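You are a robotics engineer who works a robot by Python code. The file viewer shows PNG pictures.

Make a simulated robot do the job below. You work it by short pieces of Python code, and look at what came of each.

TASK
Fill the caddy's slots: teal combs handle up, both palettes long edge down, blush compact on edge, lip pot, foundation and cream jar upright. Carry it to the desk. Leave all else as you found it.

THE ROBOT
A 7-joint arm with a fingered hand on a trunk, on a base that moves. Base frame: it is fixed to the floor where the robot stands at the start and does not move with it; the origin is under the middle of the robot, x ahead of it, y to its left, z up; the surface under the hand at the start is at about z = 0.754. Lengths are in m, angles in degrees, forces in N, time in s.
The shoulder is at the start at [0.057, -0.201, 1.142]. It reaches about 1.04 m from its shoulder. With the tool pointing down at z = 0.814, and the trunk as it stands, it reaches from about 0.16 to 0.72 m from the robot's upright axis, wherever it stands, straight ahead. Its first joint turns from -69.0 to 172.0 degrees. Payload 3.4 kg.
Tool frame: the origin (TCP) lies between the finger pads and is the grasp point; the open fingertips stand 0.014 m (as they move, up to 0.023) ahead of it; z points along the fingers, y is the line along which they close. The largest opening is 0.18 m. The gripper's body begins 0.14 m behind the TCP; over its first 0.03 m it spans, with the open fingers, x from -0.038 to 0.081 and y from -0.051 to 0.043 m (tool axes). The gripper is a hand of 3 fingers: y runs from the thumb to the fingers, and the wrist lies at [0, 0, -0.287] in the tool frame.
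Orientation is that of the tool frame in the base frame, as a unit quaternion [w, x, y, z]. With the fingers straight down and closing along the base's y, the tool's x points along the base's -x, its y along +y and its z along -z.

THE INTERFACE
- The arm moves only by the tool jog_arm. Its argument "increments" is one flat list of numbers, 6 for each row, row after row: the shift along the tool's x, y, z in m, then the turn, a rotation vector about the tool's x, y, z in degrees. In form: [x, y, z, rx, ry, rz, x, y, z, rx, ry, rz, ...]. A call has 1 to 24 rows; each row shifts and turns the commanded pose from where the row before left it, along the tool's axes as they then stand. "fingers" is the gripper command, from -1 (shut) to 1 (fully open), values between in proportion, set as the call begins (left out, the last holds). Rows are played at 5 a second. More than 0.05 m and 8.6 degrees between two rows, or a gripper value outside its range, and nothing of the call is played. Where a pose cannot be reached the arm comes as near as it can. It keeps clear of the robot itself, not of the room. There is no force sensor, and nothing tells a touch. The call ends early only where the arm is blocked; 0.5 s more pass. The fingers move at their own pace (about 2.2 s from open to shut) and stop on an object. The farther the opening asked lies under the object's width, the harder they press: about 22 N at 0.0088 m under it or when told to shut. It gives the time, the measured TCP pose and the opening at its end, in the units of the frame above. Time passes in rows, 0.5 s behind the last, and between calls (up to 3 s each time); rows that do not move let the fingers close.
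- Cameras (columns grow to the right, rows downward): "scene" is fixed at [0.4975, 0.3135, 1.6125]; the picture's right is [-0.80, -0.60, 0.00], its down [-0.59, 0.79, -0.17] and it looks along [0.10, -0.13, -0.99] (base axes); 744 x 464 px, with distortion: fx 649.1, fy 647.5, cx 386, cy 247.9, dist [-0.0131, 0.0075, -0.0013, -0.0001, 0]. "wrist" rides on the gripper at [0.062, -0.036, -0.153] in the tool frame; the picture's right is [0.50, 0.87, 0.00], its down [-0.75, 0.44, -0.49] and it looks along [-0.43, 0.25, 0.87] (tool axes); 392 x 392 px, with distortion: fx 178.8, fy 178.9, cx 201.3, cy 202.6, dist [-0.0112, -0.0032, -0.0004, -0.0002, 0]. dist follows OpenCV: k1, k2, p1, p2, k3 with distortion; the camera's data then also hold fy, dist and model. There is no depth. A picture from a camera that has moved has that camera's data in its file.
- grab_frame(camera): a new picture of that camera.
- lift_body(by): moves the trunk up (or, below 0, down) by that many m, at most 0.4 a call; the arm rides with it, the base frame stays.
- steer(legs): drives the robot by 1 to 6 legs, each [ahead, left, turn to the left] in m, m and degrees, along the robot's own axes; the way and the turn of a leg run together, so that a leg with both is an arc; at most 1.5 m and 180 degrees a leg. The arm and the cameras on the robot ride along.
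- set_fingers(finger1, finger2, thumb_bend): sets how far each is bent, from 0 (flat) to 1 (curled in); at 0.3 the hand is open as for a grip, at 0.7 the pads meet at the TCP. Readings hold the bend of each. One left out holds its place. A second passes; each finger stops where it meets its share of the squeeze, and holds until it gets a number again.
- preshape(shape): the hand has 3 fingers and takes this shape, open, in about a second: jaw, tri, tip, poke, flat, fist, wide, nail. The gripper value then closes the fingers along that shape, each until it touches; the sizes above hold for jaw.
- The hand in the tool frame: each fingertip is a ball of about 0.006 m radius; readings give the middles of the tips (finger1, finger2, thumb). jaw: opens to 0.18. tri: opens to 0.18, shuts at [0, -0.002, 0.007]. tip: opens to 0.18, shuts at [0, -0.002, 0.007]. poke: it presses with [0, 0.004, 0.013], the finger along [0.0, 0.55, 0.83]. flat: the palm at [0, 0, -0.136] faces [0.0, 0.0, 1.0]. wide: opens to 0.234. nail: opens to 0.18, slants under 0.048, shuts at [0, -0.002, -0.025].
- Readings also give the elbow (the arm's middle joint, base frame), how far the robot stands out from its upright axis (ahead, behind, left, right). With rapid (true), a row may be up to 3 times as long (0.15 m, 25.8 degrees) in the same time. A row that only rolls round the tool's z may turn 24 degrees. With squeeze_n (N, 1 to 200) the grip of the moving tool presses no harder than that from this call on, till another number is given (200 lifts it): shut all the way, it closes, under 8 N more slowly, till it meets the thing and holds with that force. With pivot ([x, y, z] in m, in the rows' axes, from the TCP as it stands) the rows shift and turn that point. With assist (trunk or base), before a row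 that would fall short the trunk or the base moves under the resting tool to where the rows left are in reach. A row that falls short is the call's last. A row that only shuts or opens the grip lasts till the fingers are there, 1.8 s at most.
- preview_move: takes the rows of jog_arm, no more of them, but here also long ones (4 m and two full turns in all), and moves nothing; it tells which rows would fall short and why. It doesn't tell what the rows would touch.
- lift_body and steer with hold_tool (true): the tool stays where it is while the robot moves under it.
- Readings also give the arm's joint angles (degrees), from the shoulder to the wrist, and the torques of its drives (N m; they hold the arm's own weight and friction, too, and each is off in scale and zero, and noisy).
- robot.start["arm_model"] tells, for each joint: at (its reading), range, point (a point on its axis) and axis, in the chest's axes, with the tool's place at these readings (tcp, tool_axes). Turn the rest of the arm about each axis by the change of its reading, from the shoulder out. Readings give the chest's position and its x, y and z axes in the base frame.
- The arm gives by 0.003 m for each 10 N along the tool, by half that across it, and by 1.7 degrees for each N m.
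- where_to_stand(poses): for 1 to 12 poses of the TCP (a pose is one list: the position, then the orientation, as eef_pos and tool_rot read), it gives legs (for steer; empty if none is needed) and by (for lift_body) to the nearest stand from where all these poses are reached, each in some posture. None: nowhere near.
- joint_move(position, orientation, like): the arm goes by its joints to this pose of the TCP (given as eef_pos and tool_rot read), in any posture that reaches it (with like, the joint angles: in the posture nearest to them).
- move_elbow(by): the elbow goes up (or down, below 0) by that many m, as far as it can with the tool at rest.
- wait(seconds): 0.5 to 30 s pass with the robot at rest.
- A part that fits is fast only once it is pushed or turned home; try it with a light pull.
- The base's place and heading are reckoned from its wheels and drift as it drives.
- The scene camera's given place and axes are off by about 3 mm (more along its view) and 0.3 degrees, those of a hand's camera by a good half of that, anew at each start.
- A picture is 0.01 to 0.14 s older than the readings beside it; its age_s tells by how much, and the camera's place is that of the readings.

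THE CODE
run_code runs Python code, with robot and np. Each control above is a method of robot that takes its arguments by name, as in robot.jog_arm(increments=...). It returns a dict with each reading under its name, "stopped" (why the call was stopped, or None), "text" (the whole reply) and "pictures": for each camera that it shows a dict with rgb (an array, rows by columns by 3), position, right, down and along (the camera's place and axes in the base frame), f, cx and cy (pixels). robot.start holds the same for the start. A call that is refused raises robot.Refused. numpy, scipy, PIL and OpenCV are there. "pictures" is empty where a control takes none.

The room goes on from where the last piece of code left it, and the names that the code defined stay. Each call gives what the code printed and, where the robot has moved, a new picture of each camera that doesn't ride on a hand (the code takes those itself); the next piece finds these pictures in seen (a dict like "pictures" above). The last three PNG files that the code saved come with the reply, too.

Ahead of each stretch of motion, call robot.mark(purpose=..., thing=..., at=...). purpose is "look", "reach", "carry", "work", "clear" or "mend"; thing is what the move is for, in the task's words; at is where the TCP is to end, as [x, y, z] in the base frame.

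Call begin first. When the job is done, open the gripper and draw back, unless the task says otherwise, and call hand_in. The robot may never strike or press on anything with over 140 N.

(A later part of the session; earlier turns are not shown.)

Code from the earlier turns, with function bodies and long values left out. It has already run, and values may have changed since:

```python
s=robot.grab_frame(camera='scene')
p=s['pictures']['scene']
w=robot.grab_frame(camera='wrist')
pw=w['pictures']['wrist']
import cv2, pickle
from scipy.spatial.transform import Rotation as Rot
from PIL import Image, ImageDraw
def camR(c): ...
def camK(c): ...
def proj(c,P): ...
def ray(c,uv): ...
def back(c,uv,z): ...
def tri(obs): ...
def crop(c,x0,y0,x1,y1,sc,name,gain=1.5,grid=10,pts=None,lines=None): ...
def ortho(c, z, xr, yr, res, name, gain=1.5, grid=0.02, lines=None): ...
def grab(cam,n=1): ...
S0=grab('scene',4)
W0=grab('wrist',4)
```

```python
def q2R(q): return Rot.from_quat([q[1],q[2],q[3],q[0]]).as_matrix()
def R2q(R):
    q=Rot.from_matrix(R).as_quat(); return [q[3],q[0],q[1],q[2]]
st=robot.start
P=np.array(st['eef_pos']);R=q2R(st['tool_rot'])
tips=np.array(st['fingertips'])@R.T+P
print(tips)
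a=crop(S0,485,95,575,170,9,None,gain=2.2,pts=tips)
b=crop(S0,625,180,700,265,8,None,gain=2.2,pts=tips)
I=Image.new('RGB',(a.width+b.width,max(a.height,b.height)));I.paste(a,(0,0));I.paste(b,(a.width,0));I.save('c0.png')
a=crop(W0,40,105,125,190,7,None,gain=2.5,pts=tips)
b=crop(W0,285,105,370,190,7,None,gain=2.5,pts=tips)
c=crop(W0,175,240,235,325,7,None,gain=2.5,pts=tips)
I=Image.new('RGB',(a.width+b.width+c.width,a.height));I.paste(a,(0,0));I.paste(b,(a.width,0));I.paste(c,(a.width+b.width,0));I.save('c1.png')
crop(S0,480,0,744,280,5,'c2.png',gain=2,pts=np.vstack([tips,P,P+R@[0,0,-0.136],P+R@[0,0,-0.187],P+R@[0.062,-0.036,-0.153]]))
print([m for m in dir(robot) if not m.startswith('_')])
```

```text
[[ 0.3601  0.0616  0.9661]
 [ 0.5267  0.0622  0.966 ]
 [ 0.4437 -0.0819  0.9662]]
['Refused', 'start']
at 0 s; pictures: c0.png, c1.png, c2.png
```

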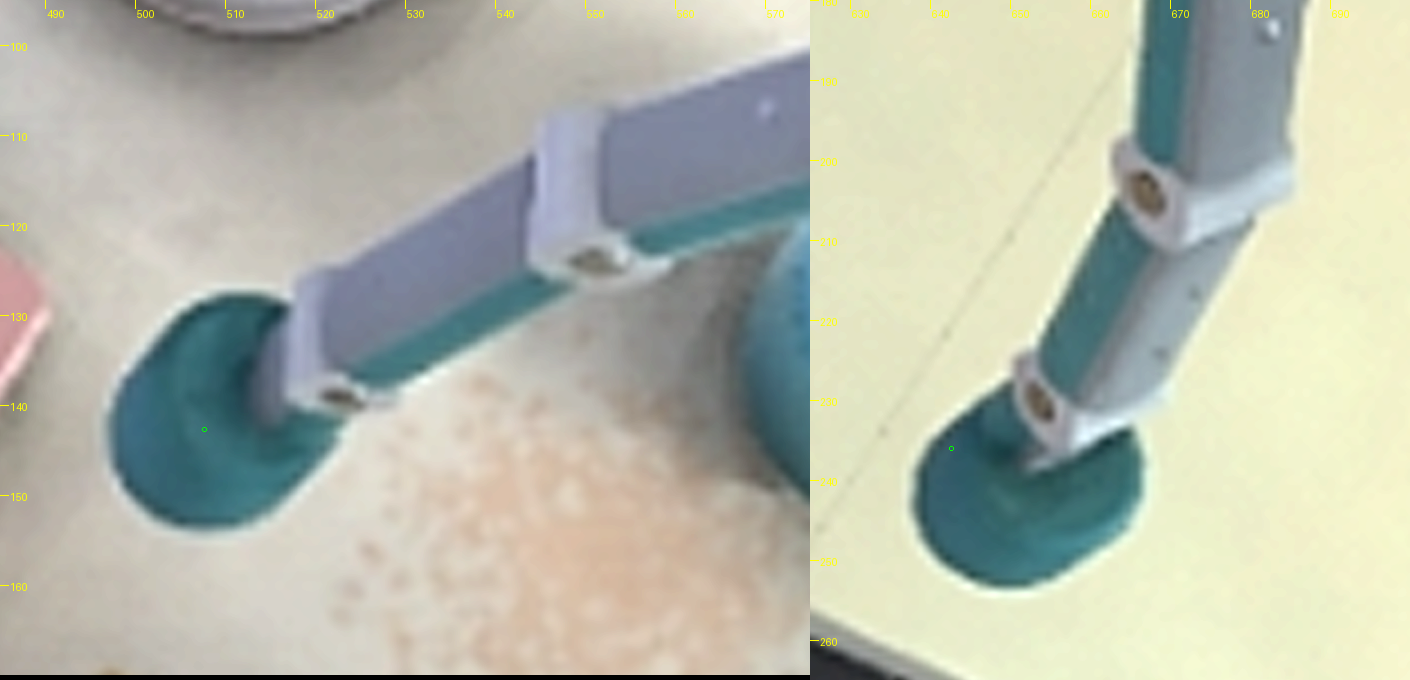

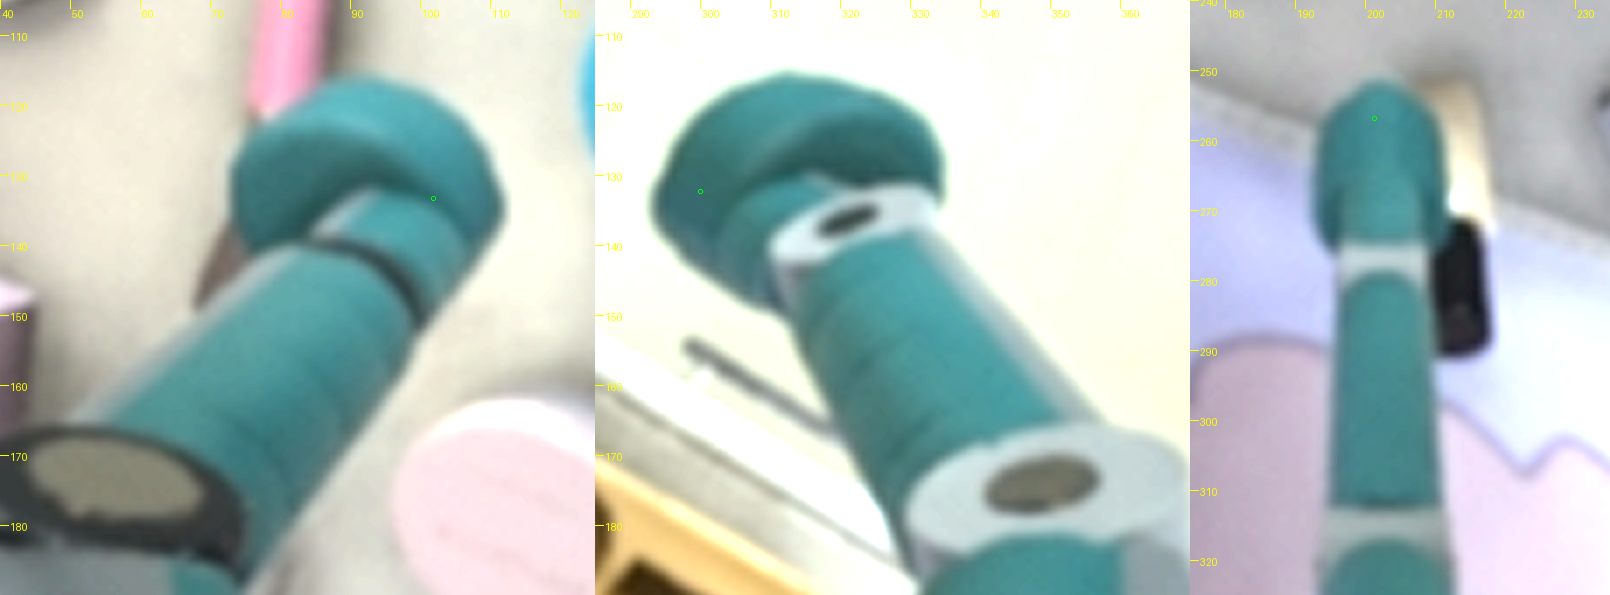

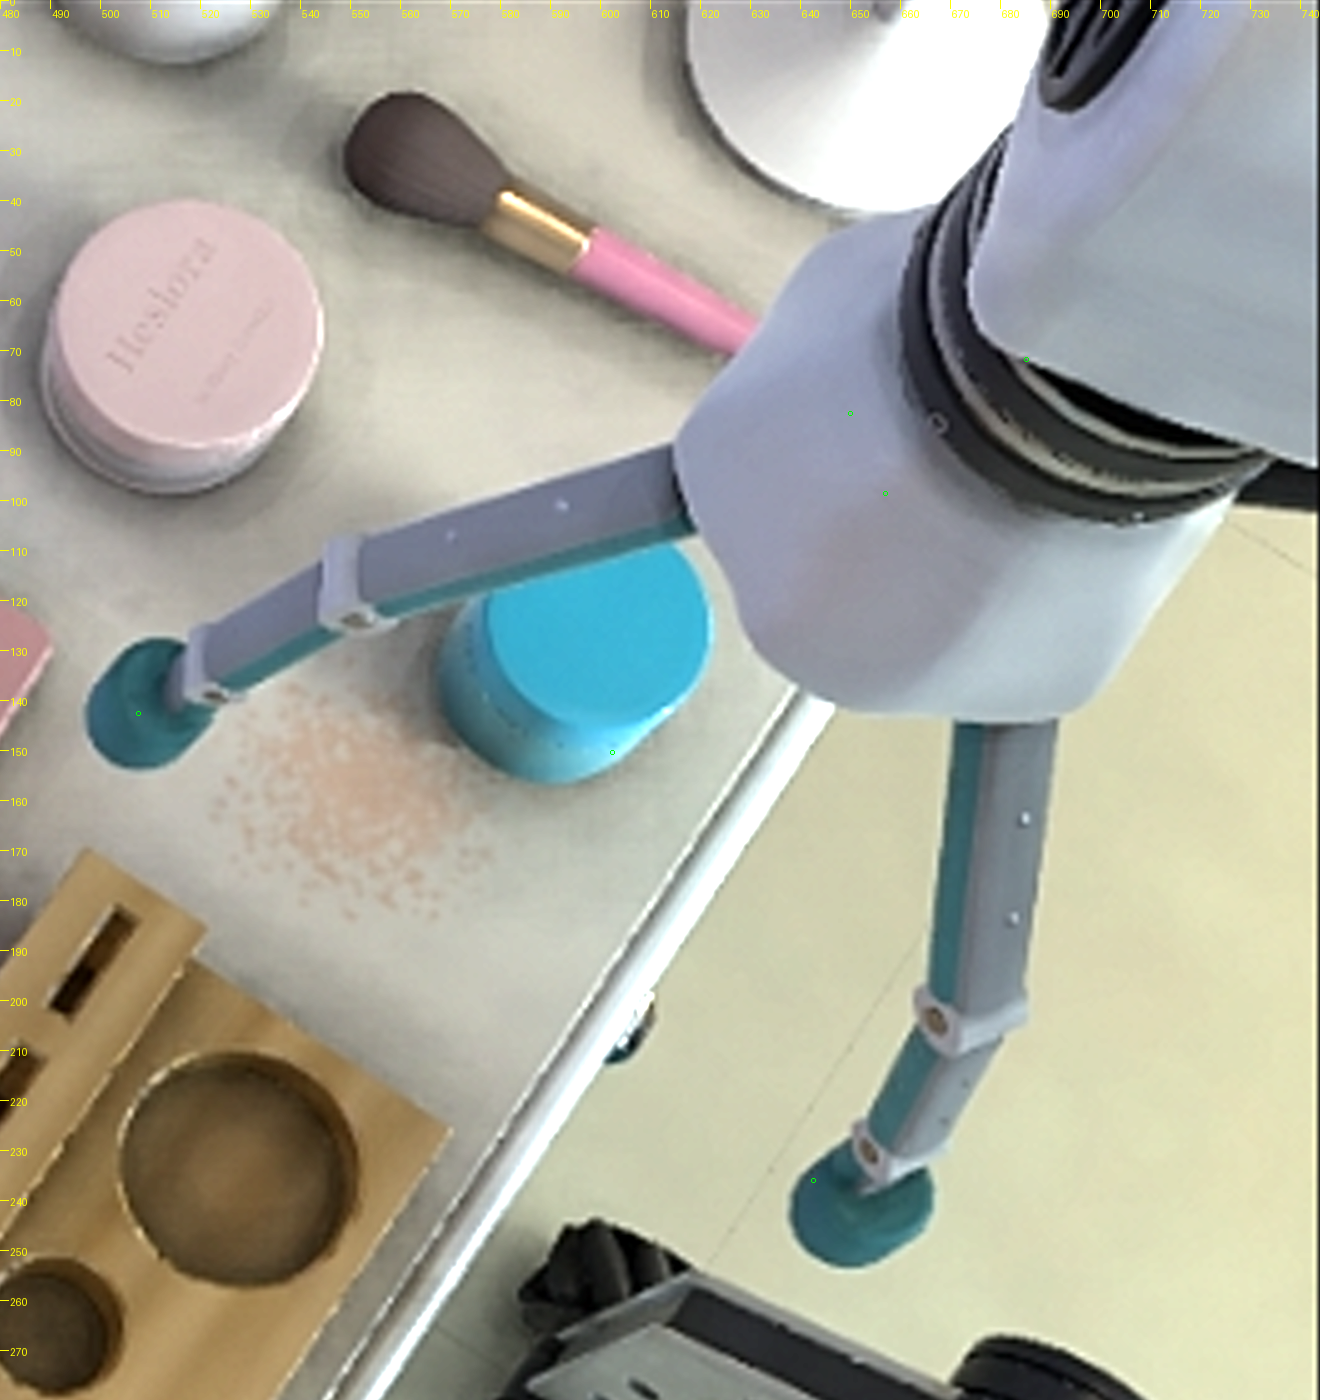

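```python
for n,a,b in [('pad1',(651,240.5),(315,131)),('pad2',(509.5,140.5),(201.5,265)),('cloud notch',(283.5,100),(222.5,307)),('star',(352,84),(157,267)),
 ('grey c1',(276,253),(241.5,269.5)),('grey c2',(321.5,239),(233.5,256)),('grey c3',(345,311),(268,243.5)),('grey c4',(299,326),(274,259)),
 ('lip top',(315,399.7),(311,251)),('found cap',(318,173.5),(213.5,288)),('jar top',(600,124),(142.5,121)),
 ('pink c1',(435.5,92),(148,221)),('pink c2',(491,128),(161,190)),('pink c3',(447.5,193),(205.5,208)),('pink c4',(391.5,157),(189.5,236.5))]:
    print(n,*tri([(S0,a),(W0,b)]))
crop(S0,280,140,370,225,12,'c0.png',gain=2)
crop(W0,0,0,392,392,3.5,'c1.png',gain=1.8,grid=20)
```

```text
pad1 [0.3543 0.065  0.9776] [array([-0.7, -0.5]), array([ 0.9, -0.9])]
pad2 [0.5266 0.0631 0.9777] [array([-0.1, -0.8]), array([ 0.6, -0.3])]
cloud notch [0.7211 0.1832 0.9218] [array([10.8, 39.4]), array([-17.5,  12.5])]
star [0.7396 0.061  0.8234] [array([ 0. , -0.5]), array([ 0.3, -0.1])]
grey c1 [0.6931 0.2926 0.7689] [array([0.2, 0.6]), array([-0.3,  0.1])]
grey c2 [0.6578 0.241  0.7695] [array([-0.2, -0.6]), array([ 0.3, -0.1])]
grey c3 [0.5767 0.2979 0.7652] [array([-0.6, -1.2]), array([ 0.6, -0.3])]
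grey c4 [0.6123 0.3491 0.7669] [array([-0.5, -1. ]), array([ 0.5, -0.2])]
lip top [0.5374 0.4109 0.7717] [array([-0.2, -0.3]), array([ 0.1, -0.1])]
found cap [0.6908 0.1892 0.8651] [array([-0. , -0.1]), array([ 0., -0.])]
jar top [ 0.4523 -0.0888  0.8136] [array([0. , 0.1]), array([-0.1,  0. ])]
pink c1 [ 0.6534 -0.0081  0.7851] [array([-0. ,  0.4]), array([-0.3,  0.1])]
pink c2 [ 0.5652 -0.013   0.7831] [array([-0. , -0.5]), array([ 0.3, -0.1])]
pink c3 [0.56   0.093  0.7765] [array([-0.1, -0.4]), array([ 0.2, -0.1])]
pink c4 [0.6479 0.0989 0.7818] [array([-0. , -0.2]), array([ 0.1, -0.1])]
at 0 s; pictures: c0.png, c1.png
```

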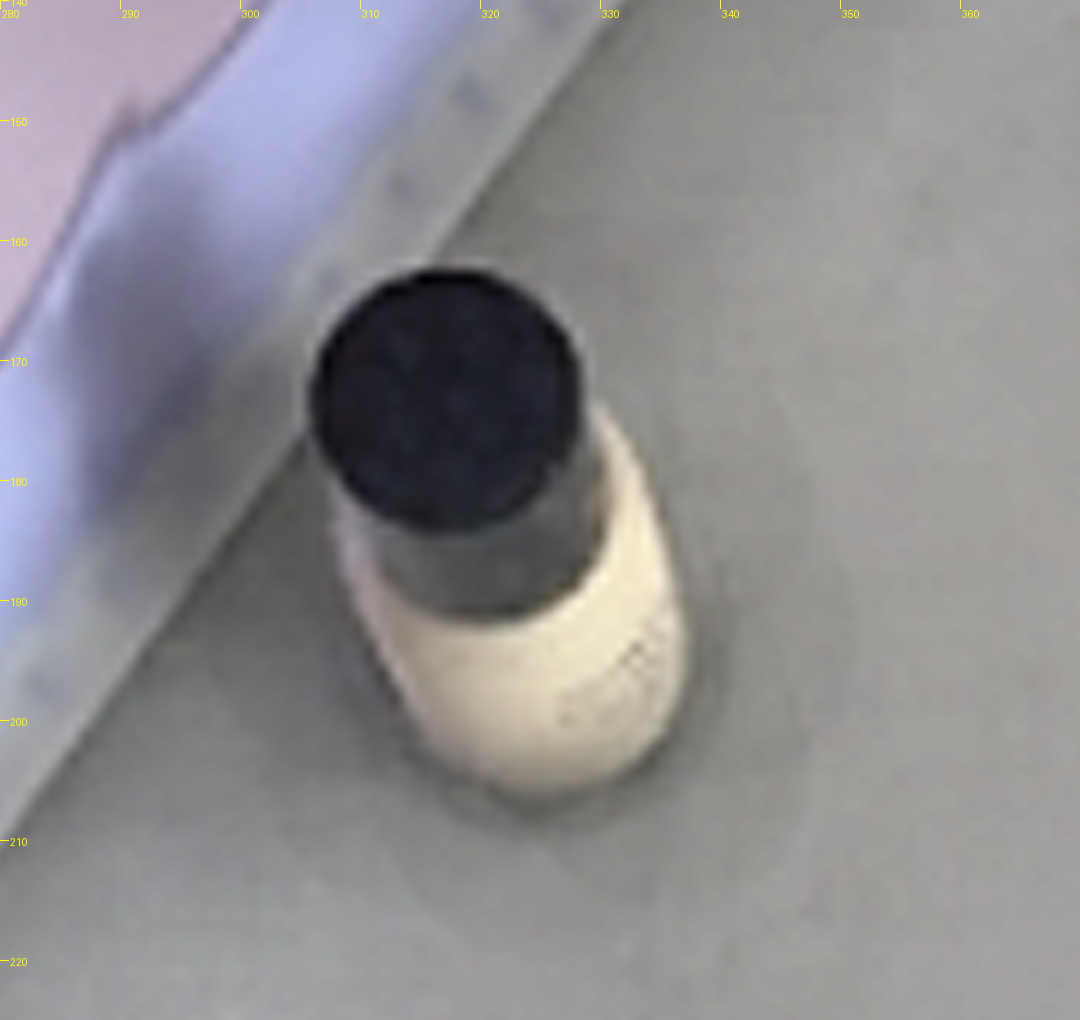

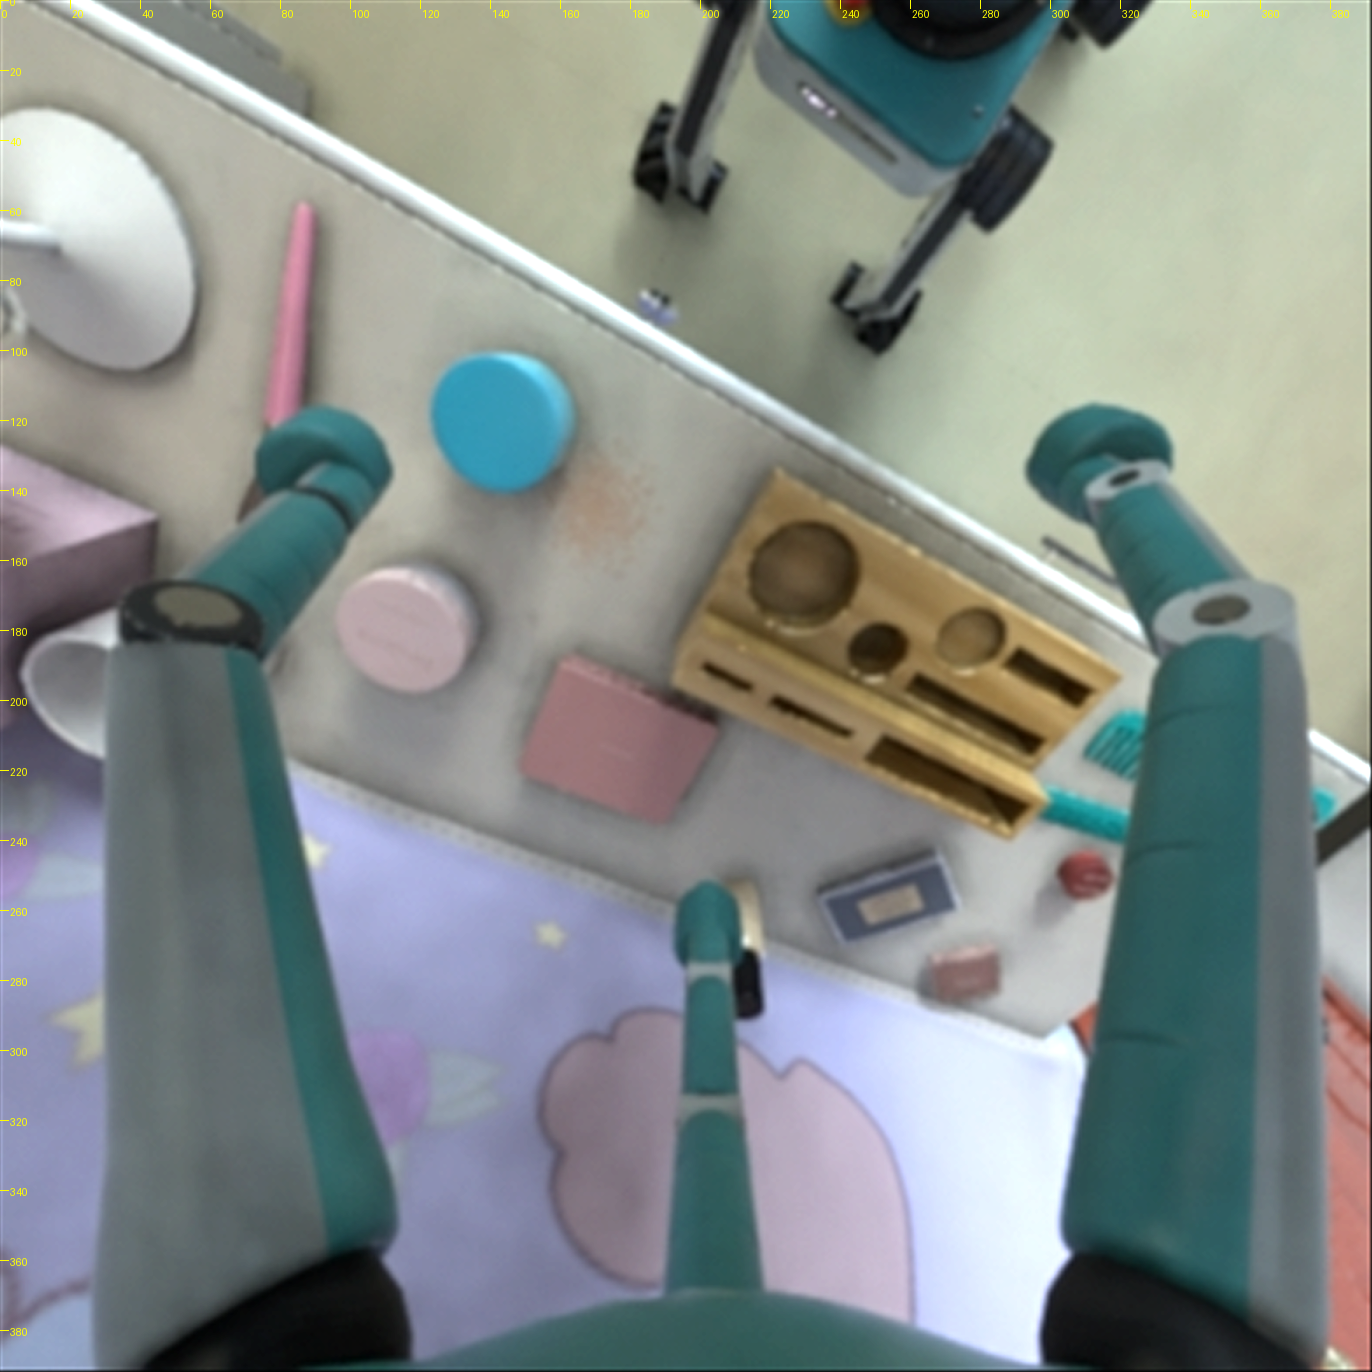

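```python
from scipy.optimize import least_squares
AM=robot.start['arm_model']
Q0=np.array(AM['at']);QR=np.array(AM['range']);JP=np.array(AM['point']);JA=np.array(AM['axis']);JA=JA/np.linalg.norm(JA,axis=1,keepdims=True)
def orth(R):
    u,s,vt=np.linalg.svd(R);return u@vt
TA=orth(np.array(AM['tool_axes']).T);TP=np.array(AM['tcp'])
def rotv(a,t):
    K=np.array([[0,-a[2],a[1]],[a[2],0,-a[0]],[-a[1],a[0],0]]);return np.eye(3)+np.sin(t)*K+(1-np.cos(t))*K@K
def fk(q,ch):
    R=ch[1].copy();p=ch[0].copy();pts=[];axs=[]
    for i in range(7):
        pts.append(R@JP[i]+p);axs.append(R@JA[i])
        Ri=rotv(JA[i],np.radians(q[i]-Q0[i]));p=p+R@(JP[i]-Ri@JP[i]);R=R@Ri
    return R@TP+p,R@TA,np.array(pts),np.array(axs)
def chest(r): return (np.array(r['chest position']),orth(np.array(r['chest axes']).T))
CH0=chest(robot.start)
print(fk(Q0,CH0)[:3])
def ik(P,R,ch,q0,w=0.0,it=60):
    q=np.array(q0,float);mid=QR.mean(1);half=(QR[:,1]-QR[:,0])/2
    for k in range(it):
        p,Rr,pts,axs=fk(q,ch)
        e=np.r_[P-p,0.3*Rot.from_matrix(R@Rr.T).as_rotvec()]
        J=np.vstack([np.cross(axs,p-pts).T,0.3*axs.T])
        Jp=J.T@np.linalg.inv(J@J.T+1e-4*np.eye(6))
        dq=Jp@e
        if w and k<it-10:
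            s=(q-mid)/half; dq+=(np.eye(7)-Jp@J)@(-w*s**3)
        m=np.abs(dq).max()
        if m>0.3:dq*=0.3/m
        q=np.clip(q+np.degrees(dq),QR[:,0],QR[:,1])
        if not w and np.linalg.norm(e)<2e-5:break
    return q,np.linalg.norm(e)
def unit(v): v=np.array(v,float);return v/np.linalg.norm(v)
CT=np.array([np.cos(np.radians(-30)),np.sin(np.radians(-30)),0]) # camera side in tool frame
AT=np.cross([0,0,1],CT)  # pinch axis thumb->finger1
def Rzc(z,c):
    z=unit(z);c=unit(np.array(c)-np.dot(c,z)*z);a=np.cross(z,c)
    return np.c_[c,a,z]@np.c_[CT,AT,[0,0,1]].T
def az(d): return np.array([np.cos(np.radians(d)),np.sin(np.radians(d)),0])
UP=np.array([0,0,1.])
def lean(azi,al,camup=True):
    # tool points toward azimuth azi, al deg from straight down
    z=az(azi)*np.sin(np.radians(al))-UP*np.cos(np.radians(al)); c=az(azi)*np.cos(np.radians(al))+UP*np.sin(np.radians(al))
    return Rzc(z,c if camup else -c)
def Rzy(z,y):
    z=unit(z);y=unit(np.array(y)-np.dot(y,z)*z);return np.c_[np.cross(y,z),y,z]
poses={'lipG':((0.537,0.411,0.78),lean(0,0,False)),'lipP':((0.428,0.183,0.81),lean(0,0,False)),
'pinkG':((0.57,0.043,0.76),lean(0,30)),'pinkP':((0.51,0.22,0.87),lean(0,60,False)),
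'greyG':((0.62,0.27,0.755),lean(55,40)),'greyP':((0.475,0.22,0.84),lean(0,50,False)),
'blushG':((0.665,0.40,0.76),lean(45,45)),'blushP':((0.43,0.24,0.83),lean(0,45,False)),
'combG_thumbfar':((0.45,0.47,0.77),Rzy(-UP,az(180))),'combP_a':((0.5,0.09,0.9),Rzy(az(0),az(90))),
'combG_thumbnear':((0.45,0.47,0.77),Rzy(-UP,az(0))),'combP_b':((0.5,0.09,0.9),Rzy(az(0),az(-90))),
'fouG':((0.69,0.19,0.85),lean(0,25)),'fouP':((0.46,0.144,0.87),lean(0,25)),'jarG':((0.452,-0.089,0.81),lean(0,10)),'jarP':((0.445,0.076,0.83),lean(0,10))}
seeds=[np.array([50,30,-30,80,60,-60,j]) for j in(-100,0,100)]+[np.array([30,20,0,90,0,-40,j]) for j in(-100,100)]
for off in [(-0.08,0.35,0.05),(-0.08,0.42,0.12)]:
    ch=(CH0[0]+off,CH0[1]);print(off)
    for n,(P,R) in poses.items():
        best=None
        for s in seeds:
            q,e=ik(np.array(P),R,ch,s,w=0.3)
            m=np.max(np.abs((q-QR.mean(1))/((QR[:,1]-QR[:,0])/2)))
            if e<1e-3 and q[5]<40 and (best is None or m<best[0]):best=(m,q)
        if best: print(n,round(best[0],2),best[1].round(0),fk(best[1],ch)[2][3].round(2))
        else: print(n,None)
```

```text
(array([0.4404, 0.0156, 0.9736]), array([[-1.    ,  0.0001,  0.0028],
       [ 0.0001,  1.    , -0.0016],
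       [-0.0028, -0.0016, -1.    ]]), array([[ 0.0574, -0.1261,  1.1416],
       [ 0.0575, -0.2011,  1.1416],
       [ 0.1635, -0.244 ,  1.1267],
       [ 0.4237, -0.318 ,  1.1059],
       [ 0.4294, -0.2125,  1.1586],
       [ 0.4396,  0.0161,  1.2607],
       [ 0.4398,  0.0159,  1.2057]]))
(-0.08, 0.35, 0.05)
lipG 0.75 [ 83.  13. -90.  87.  77. -86.  15.] [0.35 0.1  1.1 ]
lipP 0.76 [ 81.  51. -87. 125.  76. -88.  14.] [ 0.23 -0.13  1.12]
pinkG 0.82 [ 23.   5.   2. 108.   6. -95. 120.] [0.12 0.11 0.83]
pinkP 0.83 [ 11.  23. -39. 132. -22. -76. -14.] [0.03 0.02 0.83]
greyG 0.6 [ 41.  32. -40.  98.  57. -65. 103.] [ 0.19 -0.04  0.92]
greyP 0.88 [ 10.  22. -39. 135. -15. -87. -17.] [0.02 0.02 0.83]
blushG 0.66 [ 39.  10. -37.  90.  32. -64. 113.] [0.2  0.1  0.88]
blushP 0.92 [  7.  16. -40. 139. -19. -94. -22.] [-0.    0.07  0.82]
combG_thumbfar 0.73 [ 85.   9. -96.  98.  77. -84. -90.] [0.35 0.12 1.1 ]
combP_a 0.65 [ -3.  55. -34. 119. -69. -47.  21.] [-0.04 -0.16  0.96]
combG_thumbnear 0.75 [ 82.   9. -94.  98.  75. -86.  89.] [0.35 0.12 1.09]
combP_b 0.78 [-15.   1.  -2. 128.  -6. -17.  96.] [-0.14  0.14  0.82]
fouG 0.87 [  49.   -8.   -6.   82.   -6. -100.  127.] [0.26 0.21 0.93]
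fouP 0.94 [  86.   64.  -96.  140.   50.  -79. -159.] [ 0.17 -0.18  1.15]
jarG 0.89 [ 25.  68. -22. 117.  65. -89. 153.] [ 0.05 -0.2   1.05]
jarP 0.99 [  36.   50.  -32.  129.   55. -107.  171.] [ 0.13 -0.13  0.98]
(-0.08, 0.42, 0.12)
lipG 0.73 [ 74.  20. -88.  88.  69. -84.   9.] [0.32 0.12 1.12]
lipP 0.73 [ 66.  57. -80. 120.  67. -84.   3.] [ 0.18 -0.09  1.14]
pinkG 0.72 [ 20.  10.   7.  99.  12. -83. 115.] [0.09 0.15 0.9 ]
pinkP 0.74 [ 14.  49. -51. 126. -22. -62.  15.] [ 0.03 -0.06  1.  ]
greyG 0.52 [ 36.  34. -37.  89.  62. -59.  90.] [0.16 0.02 0.99]
greyP 0.8 [ 11.  48. -48. 130. -12. -69.   7.] [ 0.02 -0.05  0.99]
blushG 0.58 [ 64.  33. -81.  66. -95.  26. -82.] [0.26 0.04 1.08]
blushP 0.87 [ -1.  34. -37. 135. -12. -76. -10.] [-0.04  0.02  0.93]
combG_thumbfar 0.71 [ 76.  18. -97. 101.  68. -81. -95.] [0.33 0.13 1.12]
combP_a 0.5 [ -2.  63. -39. 105. -82. -48.  47.] [-0.03 -0.11  1.07]
combG_thumbnear 0.74 [ 72.  18. -91. 100.  64. -85.  84.] [0.32 0.13 1.1 ]
combP_b 0.66 [-16.   7.   6. 120.  19.  -7.  80.] [-0.14  0.17  0.9 ]
fouG 0.8 [ 44.  -3.  -2.  80.  -2. -92. 123.] [0.24 0.24 0.98]
fouP 0.97 [  71.   72.  -91.  134.   41.  -68. -167.] [ 0.11 -0.14  1.19]
jarG 0.79 [ 15.  55.  -6. 104.  54. -91. 135.] [ 0.04 -0.09  1.04]
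jarP 0.9 [  20.   46.  -18.  121.   46. -102.  155.] [ 0.07 -0.05  1.  ]
at 0 s; pictures: none, as the robot has not moved
```

```python
ortho(W0,0.0,(-0.6,0.9),(-0.8,1.8),0.002,'o0.png',grid=0.1)
ortho(S0,0.0,(-0.6,0.9),(-0.6,1.2),0.002,'o1.png',grid=0.1)
crop(W0,320,180,392,392,6,'c1.png',gain=1.8)
print(robot.start['robot x, y, heading'])
```

```text
[-0.0023, -0.0006, 0.2]
at 0 s; pictures: o0.png, o1.png, c1.png
```

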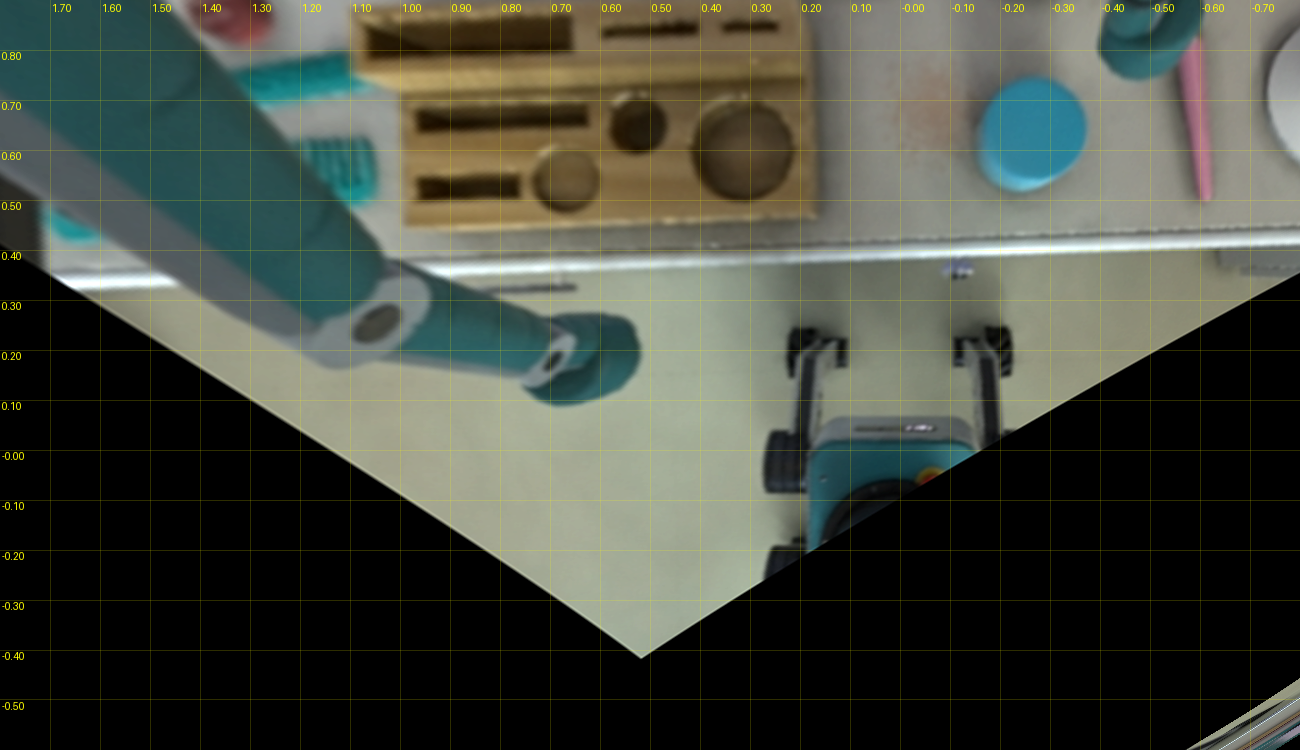

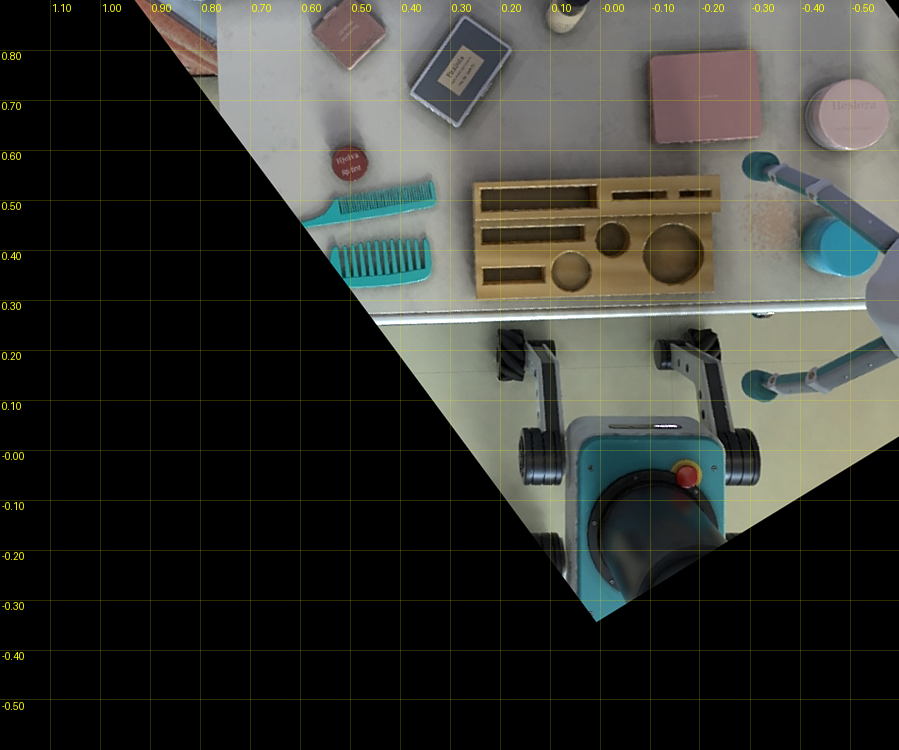

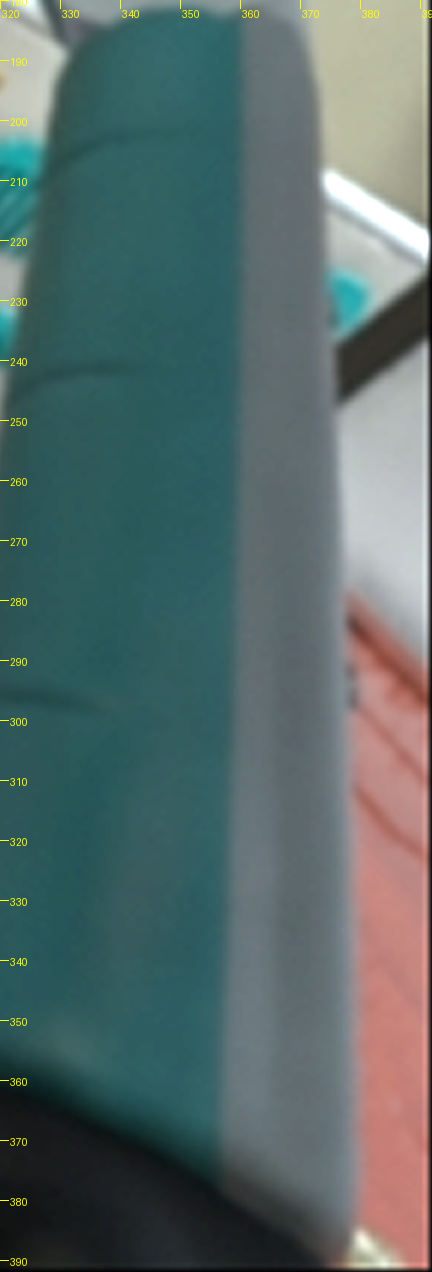

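```python
LOG=[]
def show(r,full=False):
    global last
    last=r
    print('t',r['t'],'pos',r['eef_pos'],'q',r['tool_rot'],'w',r['gripper_width'],'stopped',r['stopped'])
    print('  joints',r['joint angles'],'elbow',r['elbow'],'base',r['robot x, y, heading'])
    print('  bend',r['bend'],'tips',r['fingertips'])
    if full or r['stopped']: print(r['text'])
VIEWS={'0':dict(r=robot.start,S=S0,W=W0)}
def snap(name,n=3):
    v=dict(r={k:x for k,x in last.items() if k!='pictures'},S=grab('scene',n),W=grab('wrist',n));VIEWS[name]=v
    return v['S'],v['W']
robot.mark(purpose='reach',thing='lip pot',at=[0.537,0.411,0.78])
r=robot.lift_body(by=0.10,hold_tool=True);show(r,True)
r=robot.steer(legs=[[-0.08,0.42,0]]);show(r,True)
S1,W1=snap('1')
crop(W1,0,0,392,392,3.5,'c1.png',gain=1.8,grid=20)
```

```text
t 2.0 pos [0.444, 0.0123, 0.9704] q [-0.002, 0.0, 1.0, 0.001] w 0.1798 stopped None
  joints [76.5, 24.5, -71.3, 124.5, 84.7, -107.9, 6.9] elbow [0.3853, -0.3312, 1.1537] base [-0.0023, -0.0006, 0.2]
  bend [0.3, 0.3, 0.3] tips [[0.0833, 0.0479, 0.0069], [-0.0833, 0.0485, 0.007], [-0.0003, -0.0956, 0.0068]]
t: 2.0
eef_pos: [0.444, 0.0123, 0.9704]
tool_rot: [-0.002, 0.0, 1.0, 0.001]
gripper_width: 0.1798
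shape: jaw
bend: [0.3, 0.3, 0.3]
fingertips: [[0.0833, 0.0479, 0.0069], [-0.0833, 0.0485, 0.007], [-0.0003, -0.0956, 0.0068]]
joint angles: [76.5, 24.5, -71.3, 124.5, 84.7, -107.9, 6.9]
joint torques: [23.15, -1.4, 11.14, 0.15, -0.73, 0.24, -0.02]
elbow: [0.3853, -0.3312, 1.1537]
trunk travel left (down, up): [-0.35, 0.192]
robot x, y, heading: [-0.0023, -0.0006, 0.2]
stands out: [0.536, 0.255, 0.235, 0.409]
chest position: [0.0153, -0.003, 1.2425]
chest axes: [[0.9992, 0.0001, -0.04], [0.0, 1.0, 0.0028], [0.04, -0.0028, 0.9992]]
t 4.9 pos [0.3672, 0.4349, 0.9721] q [0.0, 0.002, 1.0, 0.002] w 0.1798 stopped None
  joints [76.5, 24.7, -71.2, 124.7, 84.8, -107.8, 6.8] elbow [0.3038, 0.091, 1.1563] base [-0.0754, 0.4227, -0.3]
  bend [0.3, 0.3, 0.3] tips [[0.0833, 0.0479, 0.0069], [-0.0833, 0.0485, 0.007], [-0.0003, -0.0956, 0.0068]]
t: 4.9
eef_pos: [0.3672, 0.4349, 0.9721]
tool_rot: [0.0, 0.002, 1.0, 0.002]
gripper_width: 0.1798
shape: jaw
bend: [0.3, 0.3, 0.3]
fingertips: [[0.0833, 0.0479, 0.0069], [-0.0833, 0.0485, 0.007], [-0.0003, -0.0956, 0.0068]]
joint angles: [76.5, 24.7, -71.2, 124.7, 84.8, -107.8, 6.8]
joint torques: [24.27, -1.55, 11.19, 0.53, -0.7, 0.1, 0.06]
elbow: [0.3038, 0.091, 1.1563]
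trunk travel left (down, up): [-0.349, 0.194]
robot x, y, heading: [-0.0754, 0.4227, -0.3]
stands out: [0.536, 0.272, 0.268, 0.411]
chest position: [-0.0605, 0.4205, 1.2423]
chest axes: [[0.9992, -0.0026, -0.0401], [0.0027, 1.0, 0.0031], [0.0401, -0.0032, 0.9992]]
at 5 s; pictures: scene, c1.png
```

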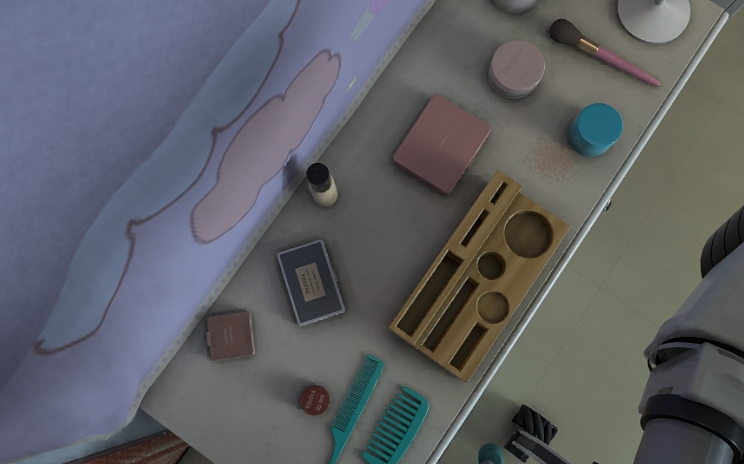

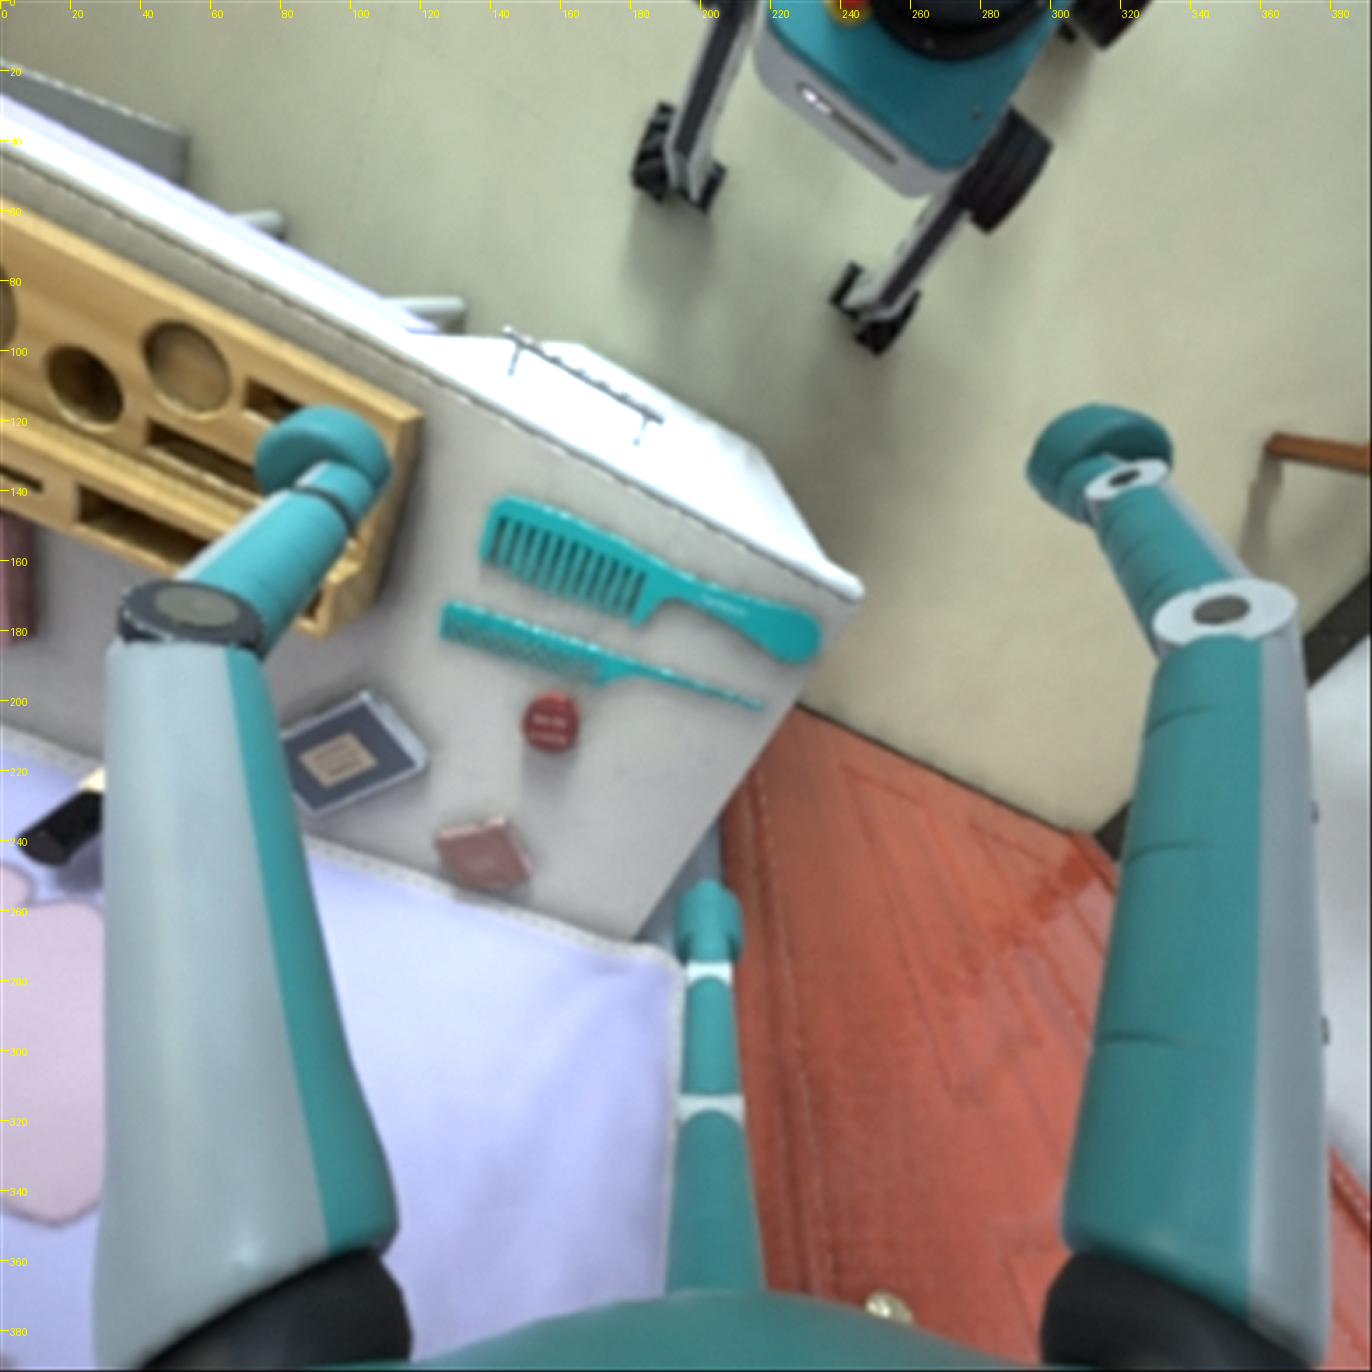

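```python
def pose(r): return np.array(r['eef_pos']),q2R(r['tool_rot'])
for k,v in VIEWS.items():
    P,R=pose(v['r']);print(R.T@(v['W']['position']-P),(camR(v['W'])@R).round(4).tolist())
    print(fk(np.array(v['r']['joint angles']),chest(v['r']))[0]-P)
print(back(W1,(362,128),0),back(W1,(315,240),0),back(W1,(391,165),0))
a=ortho(S1,0.758,(0.36,0.75),(0.2,0.6),0.0005,None,grid=0.02)
b=ortho(W1,0.758,(0.36,0.75),(0.2,0.6),0.0005,None,grid=0.02)
I=Image.new('RGB',(a.width*2,a.height));I.paste(a,(0,0));I.paste(b,(a.width,0));I.save('o0.png')
crop(W1,110,130,250,260,9,'c1.png',gain=1.6)
```

```text
[ 0.0612 -0.0351 -0.1515] [[0.4993, 0.8664, -0.001], [-0.754, 0.4339, -0.4932], [-0.4269, 0.247, 0.8699]]
[-0.0033  0.0022  0.0006]
[ 0.0618 -0.0355 -0.1532] [[0.5005, 0.8657, -0.001], [-0.7546, 0.4356, -0.4908], [-0.4245, 0.2464, 0.8713]]
[-0.0025  0.002   0.0017]
[-0.0588  1.2972  0.    ] [0.6981 1.7162 0.    ] [-0.0118  1.6676  0.    ]
at 5 s; pictures: o0.png, c1.png
```

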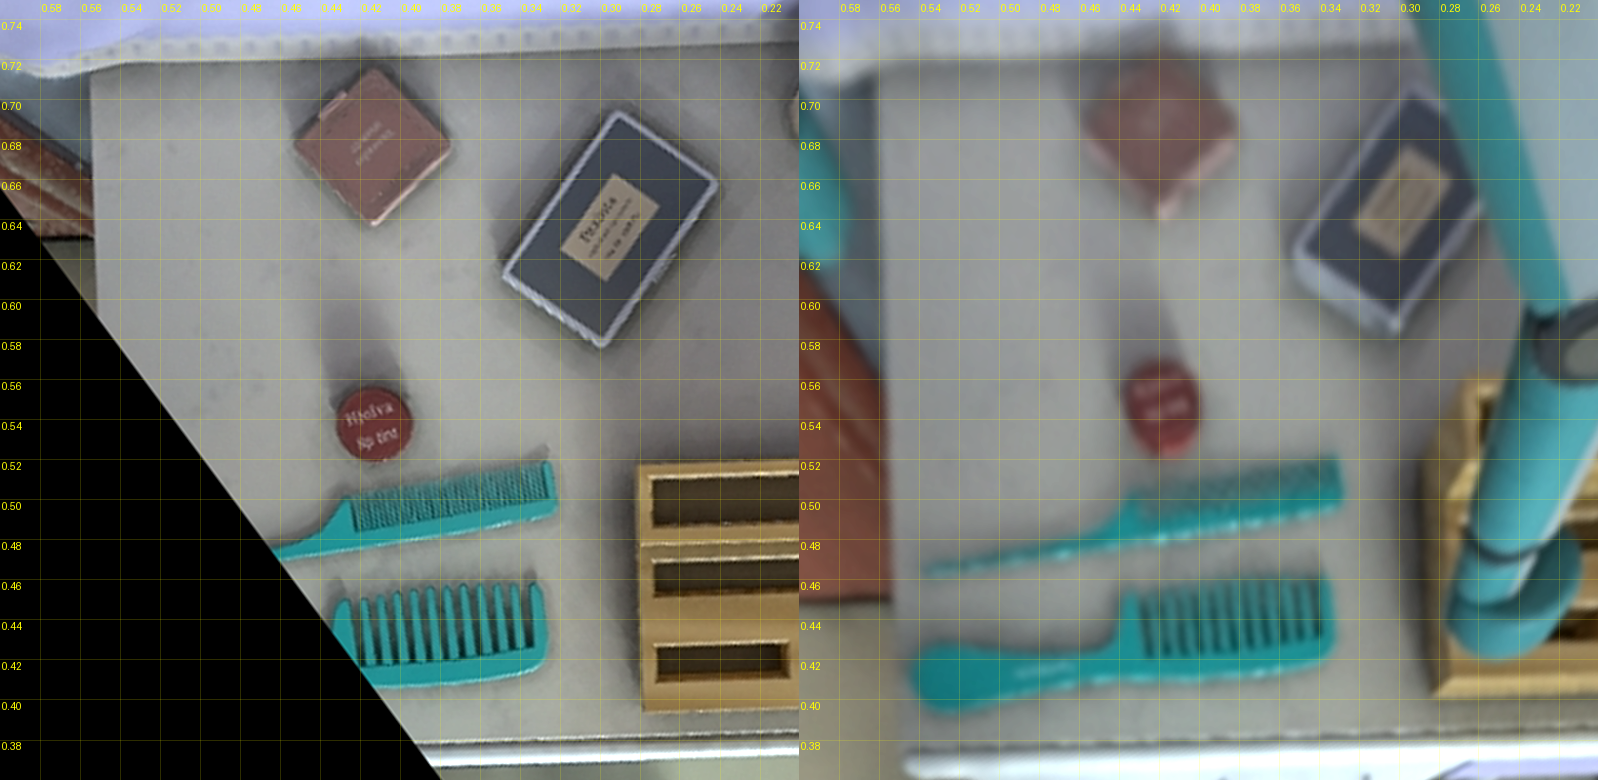

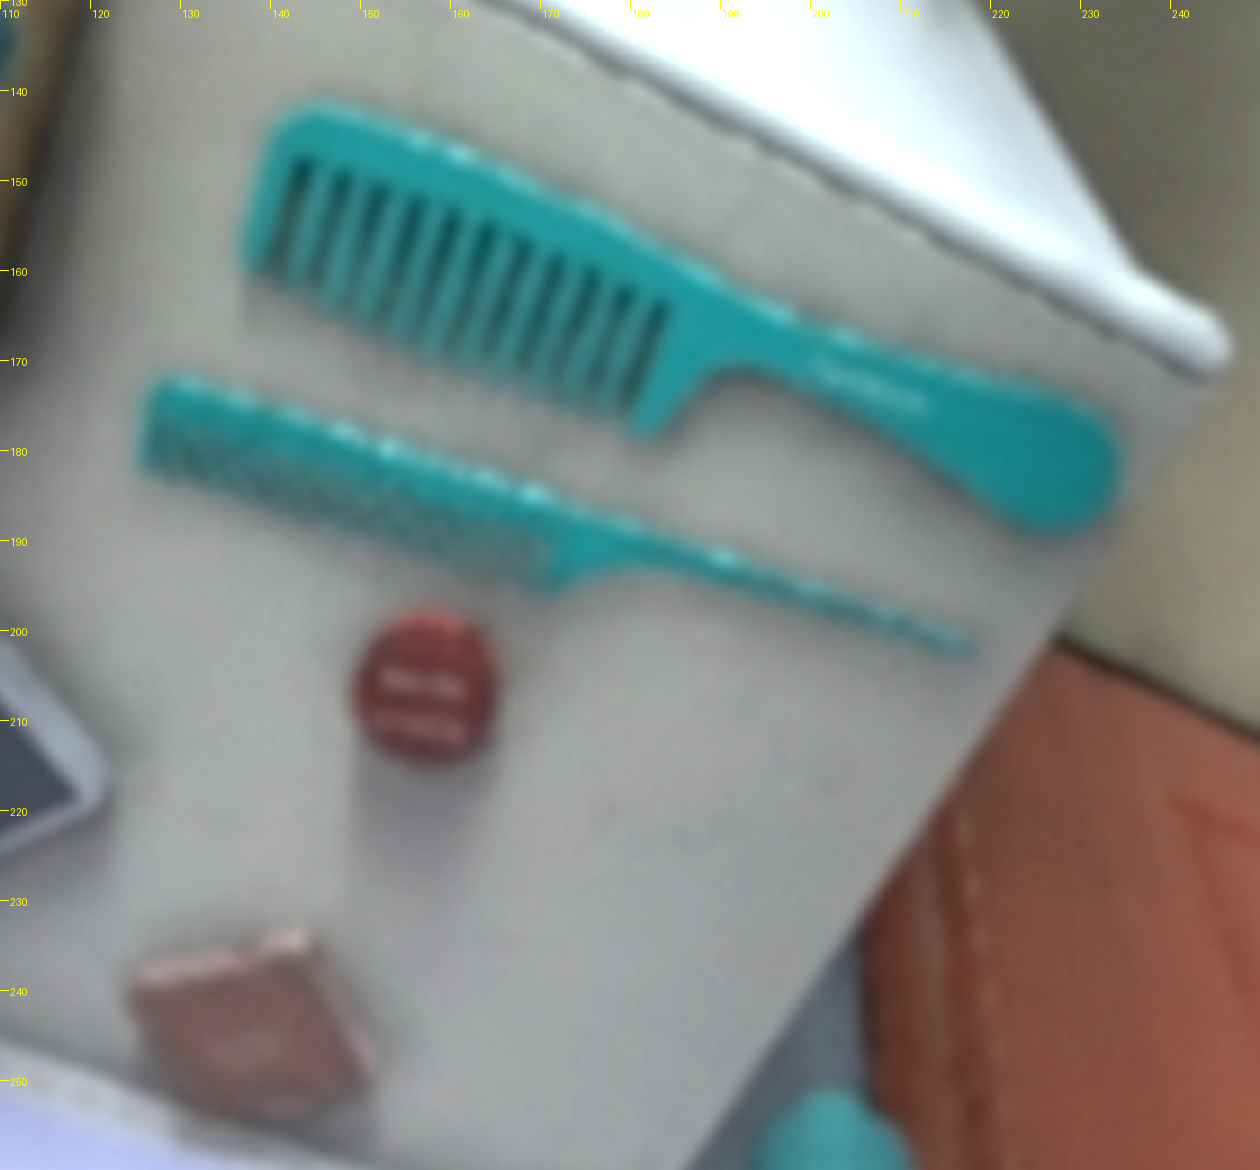

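```python
from scipy.spatial.transform import Slerp
from scipy.interpolate import CubicSpline, PchipInterpolator
def rows_from(P,R,seq):
    out=[]
    for P2,R2 in seq:
        out+=list(R.T@(P2-P))+list(np.degrees(Rot.from_matrix(R.T@R2).as_rotvec()));P,R=P2,R2
    return [float(round(x,6)) for x in out]
def path(P,R,wps,step=0.03,ang=7.0,ease=True,rnd=0.3):
    # wps: list of (P,R); corners rounded, eased at both ends
    Ps=np.array([P]+[np.array(w[0],float) for w in wps]);Rs=[R]+[w[1] for w in wps]
    c=[max(np.linalg.norm(Ps[i+1]-Ps[i])/step,np.degrees(Rot.from_matrix(Rs[i].T@Rs[i+1]).magnitude())/ang,1e-3) for i in range(len(wps))]
    s=np.r_[0,np.cumsum(c)];n=max(1,int(np.ceil(s[-1]+(1 if ease and s[-1]>2 else 0))))
    if ease and n>2:
        w=np.ones(n);w[0]=0.6;w[-1]=0.4;u=np.cumsum(w)/w.sum()*s[-1]
    else: u=np.arange(1,n+1)/n*s[-1]
    u=np.minimum(u,s[-1])
    f=PchipInterpolator(s,Ps) if len(wps)>1 else (lambda t:Ps[0]+(Ps[1]-Ps[0])*t/s[-1])
    sl=Slerp(s,Rot.from_matrix(Rs))
    return [(np.array(f(t)),sl(t).as_matrix()) for t in u]
CMD=None
def play(seq,start=None,**kw):
    global CMD
    P,R=start if start is not None else pose(last)
    rows=rows_from(P,R,seq)
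    for i in range(0,len(rows),144):
        r=robot.jog_arm(increments=rows[i:i+144],**(kw if i==0 else {}));show(r)
        LOG.append({k:x for k,x in r.items() if k not in('pictures','text')})
        if r['stopped']: break
    Pm,Rm=pose(r);CMD=seq[-1]
    print('  err mm',((Pm-seq[-1][0])*1000).round(1),'deg',np.degrees(Rot.from_matrix(Rm@seq[-1][1].T).as_rotvec()).round(2),'rows',len(seq))
    return r
def go(wps,step=0.03,ang=7.0,start=None,**kw):
    P,R=start if start is not None else pose(last)
    return play(path(P,R,wps,step,ang),start=(P,R),**kw)
def fv(w): return float(np.clip(w/0.09-1,-1,1))
RD=q2R([0,0,1,0])
r=go([((0.535,0.416,0.87),RD),((0.5405,0.416,0.825),RD)],fingers=fv(0.062))
S2,W2=snap('2')
def tipsW(r):
    P,R=pose(r);return np.array(r['fingertips'])@R.T+P
crop(W2,0,0,392,392,3.5,'c1.png',gain=1.6,grid=20,pts=tipsW(last))
crop(S2,230,320,420,464,7,'c0.png',gain=1.8,pts=tipsW(last))
```

```text
t 7.4 pos [0.5401, 0.4181, 0.8264] q [0.0, 0.002, 1.0, 0.001] w 0.0608 stopped None
  joints [74.0, 18.7, -84.0, 86.9, 72.9, -89.1, -22.6] elbow [0.3094, 0.1293, 1.1302] base [-0.0745, 0.4254, -0.1]
  bend [0.57, 0.56, 0.56] tips [[0.0318, 0.0177, 0.0075], [-0.0319, 0.0175, 0.0088], [0.0004, -0.0372, 0.0085]]
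  err mm [-0.4  2.1  1.4] deg [ 0.11  0.   -0.23] rows 10
at 7 s; pictures: scene, c1.png, c0.png
```

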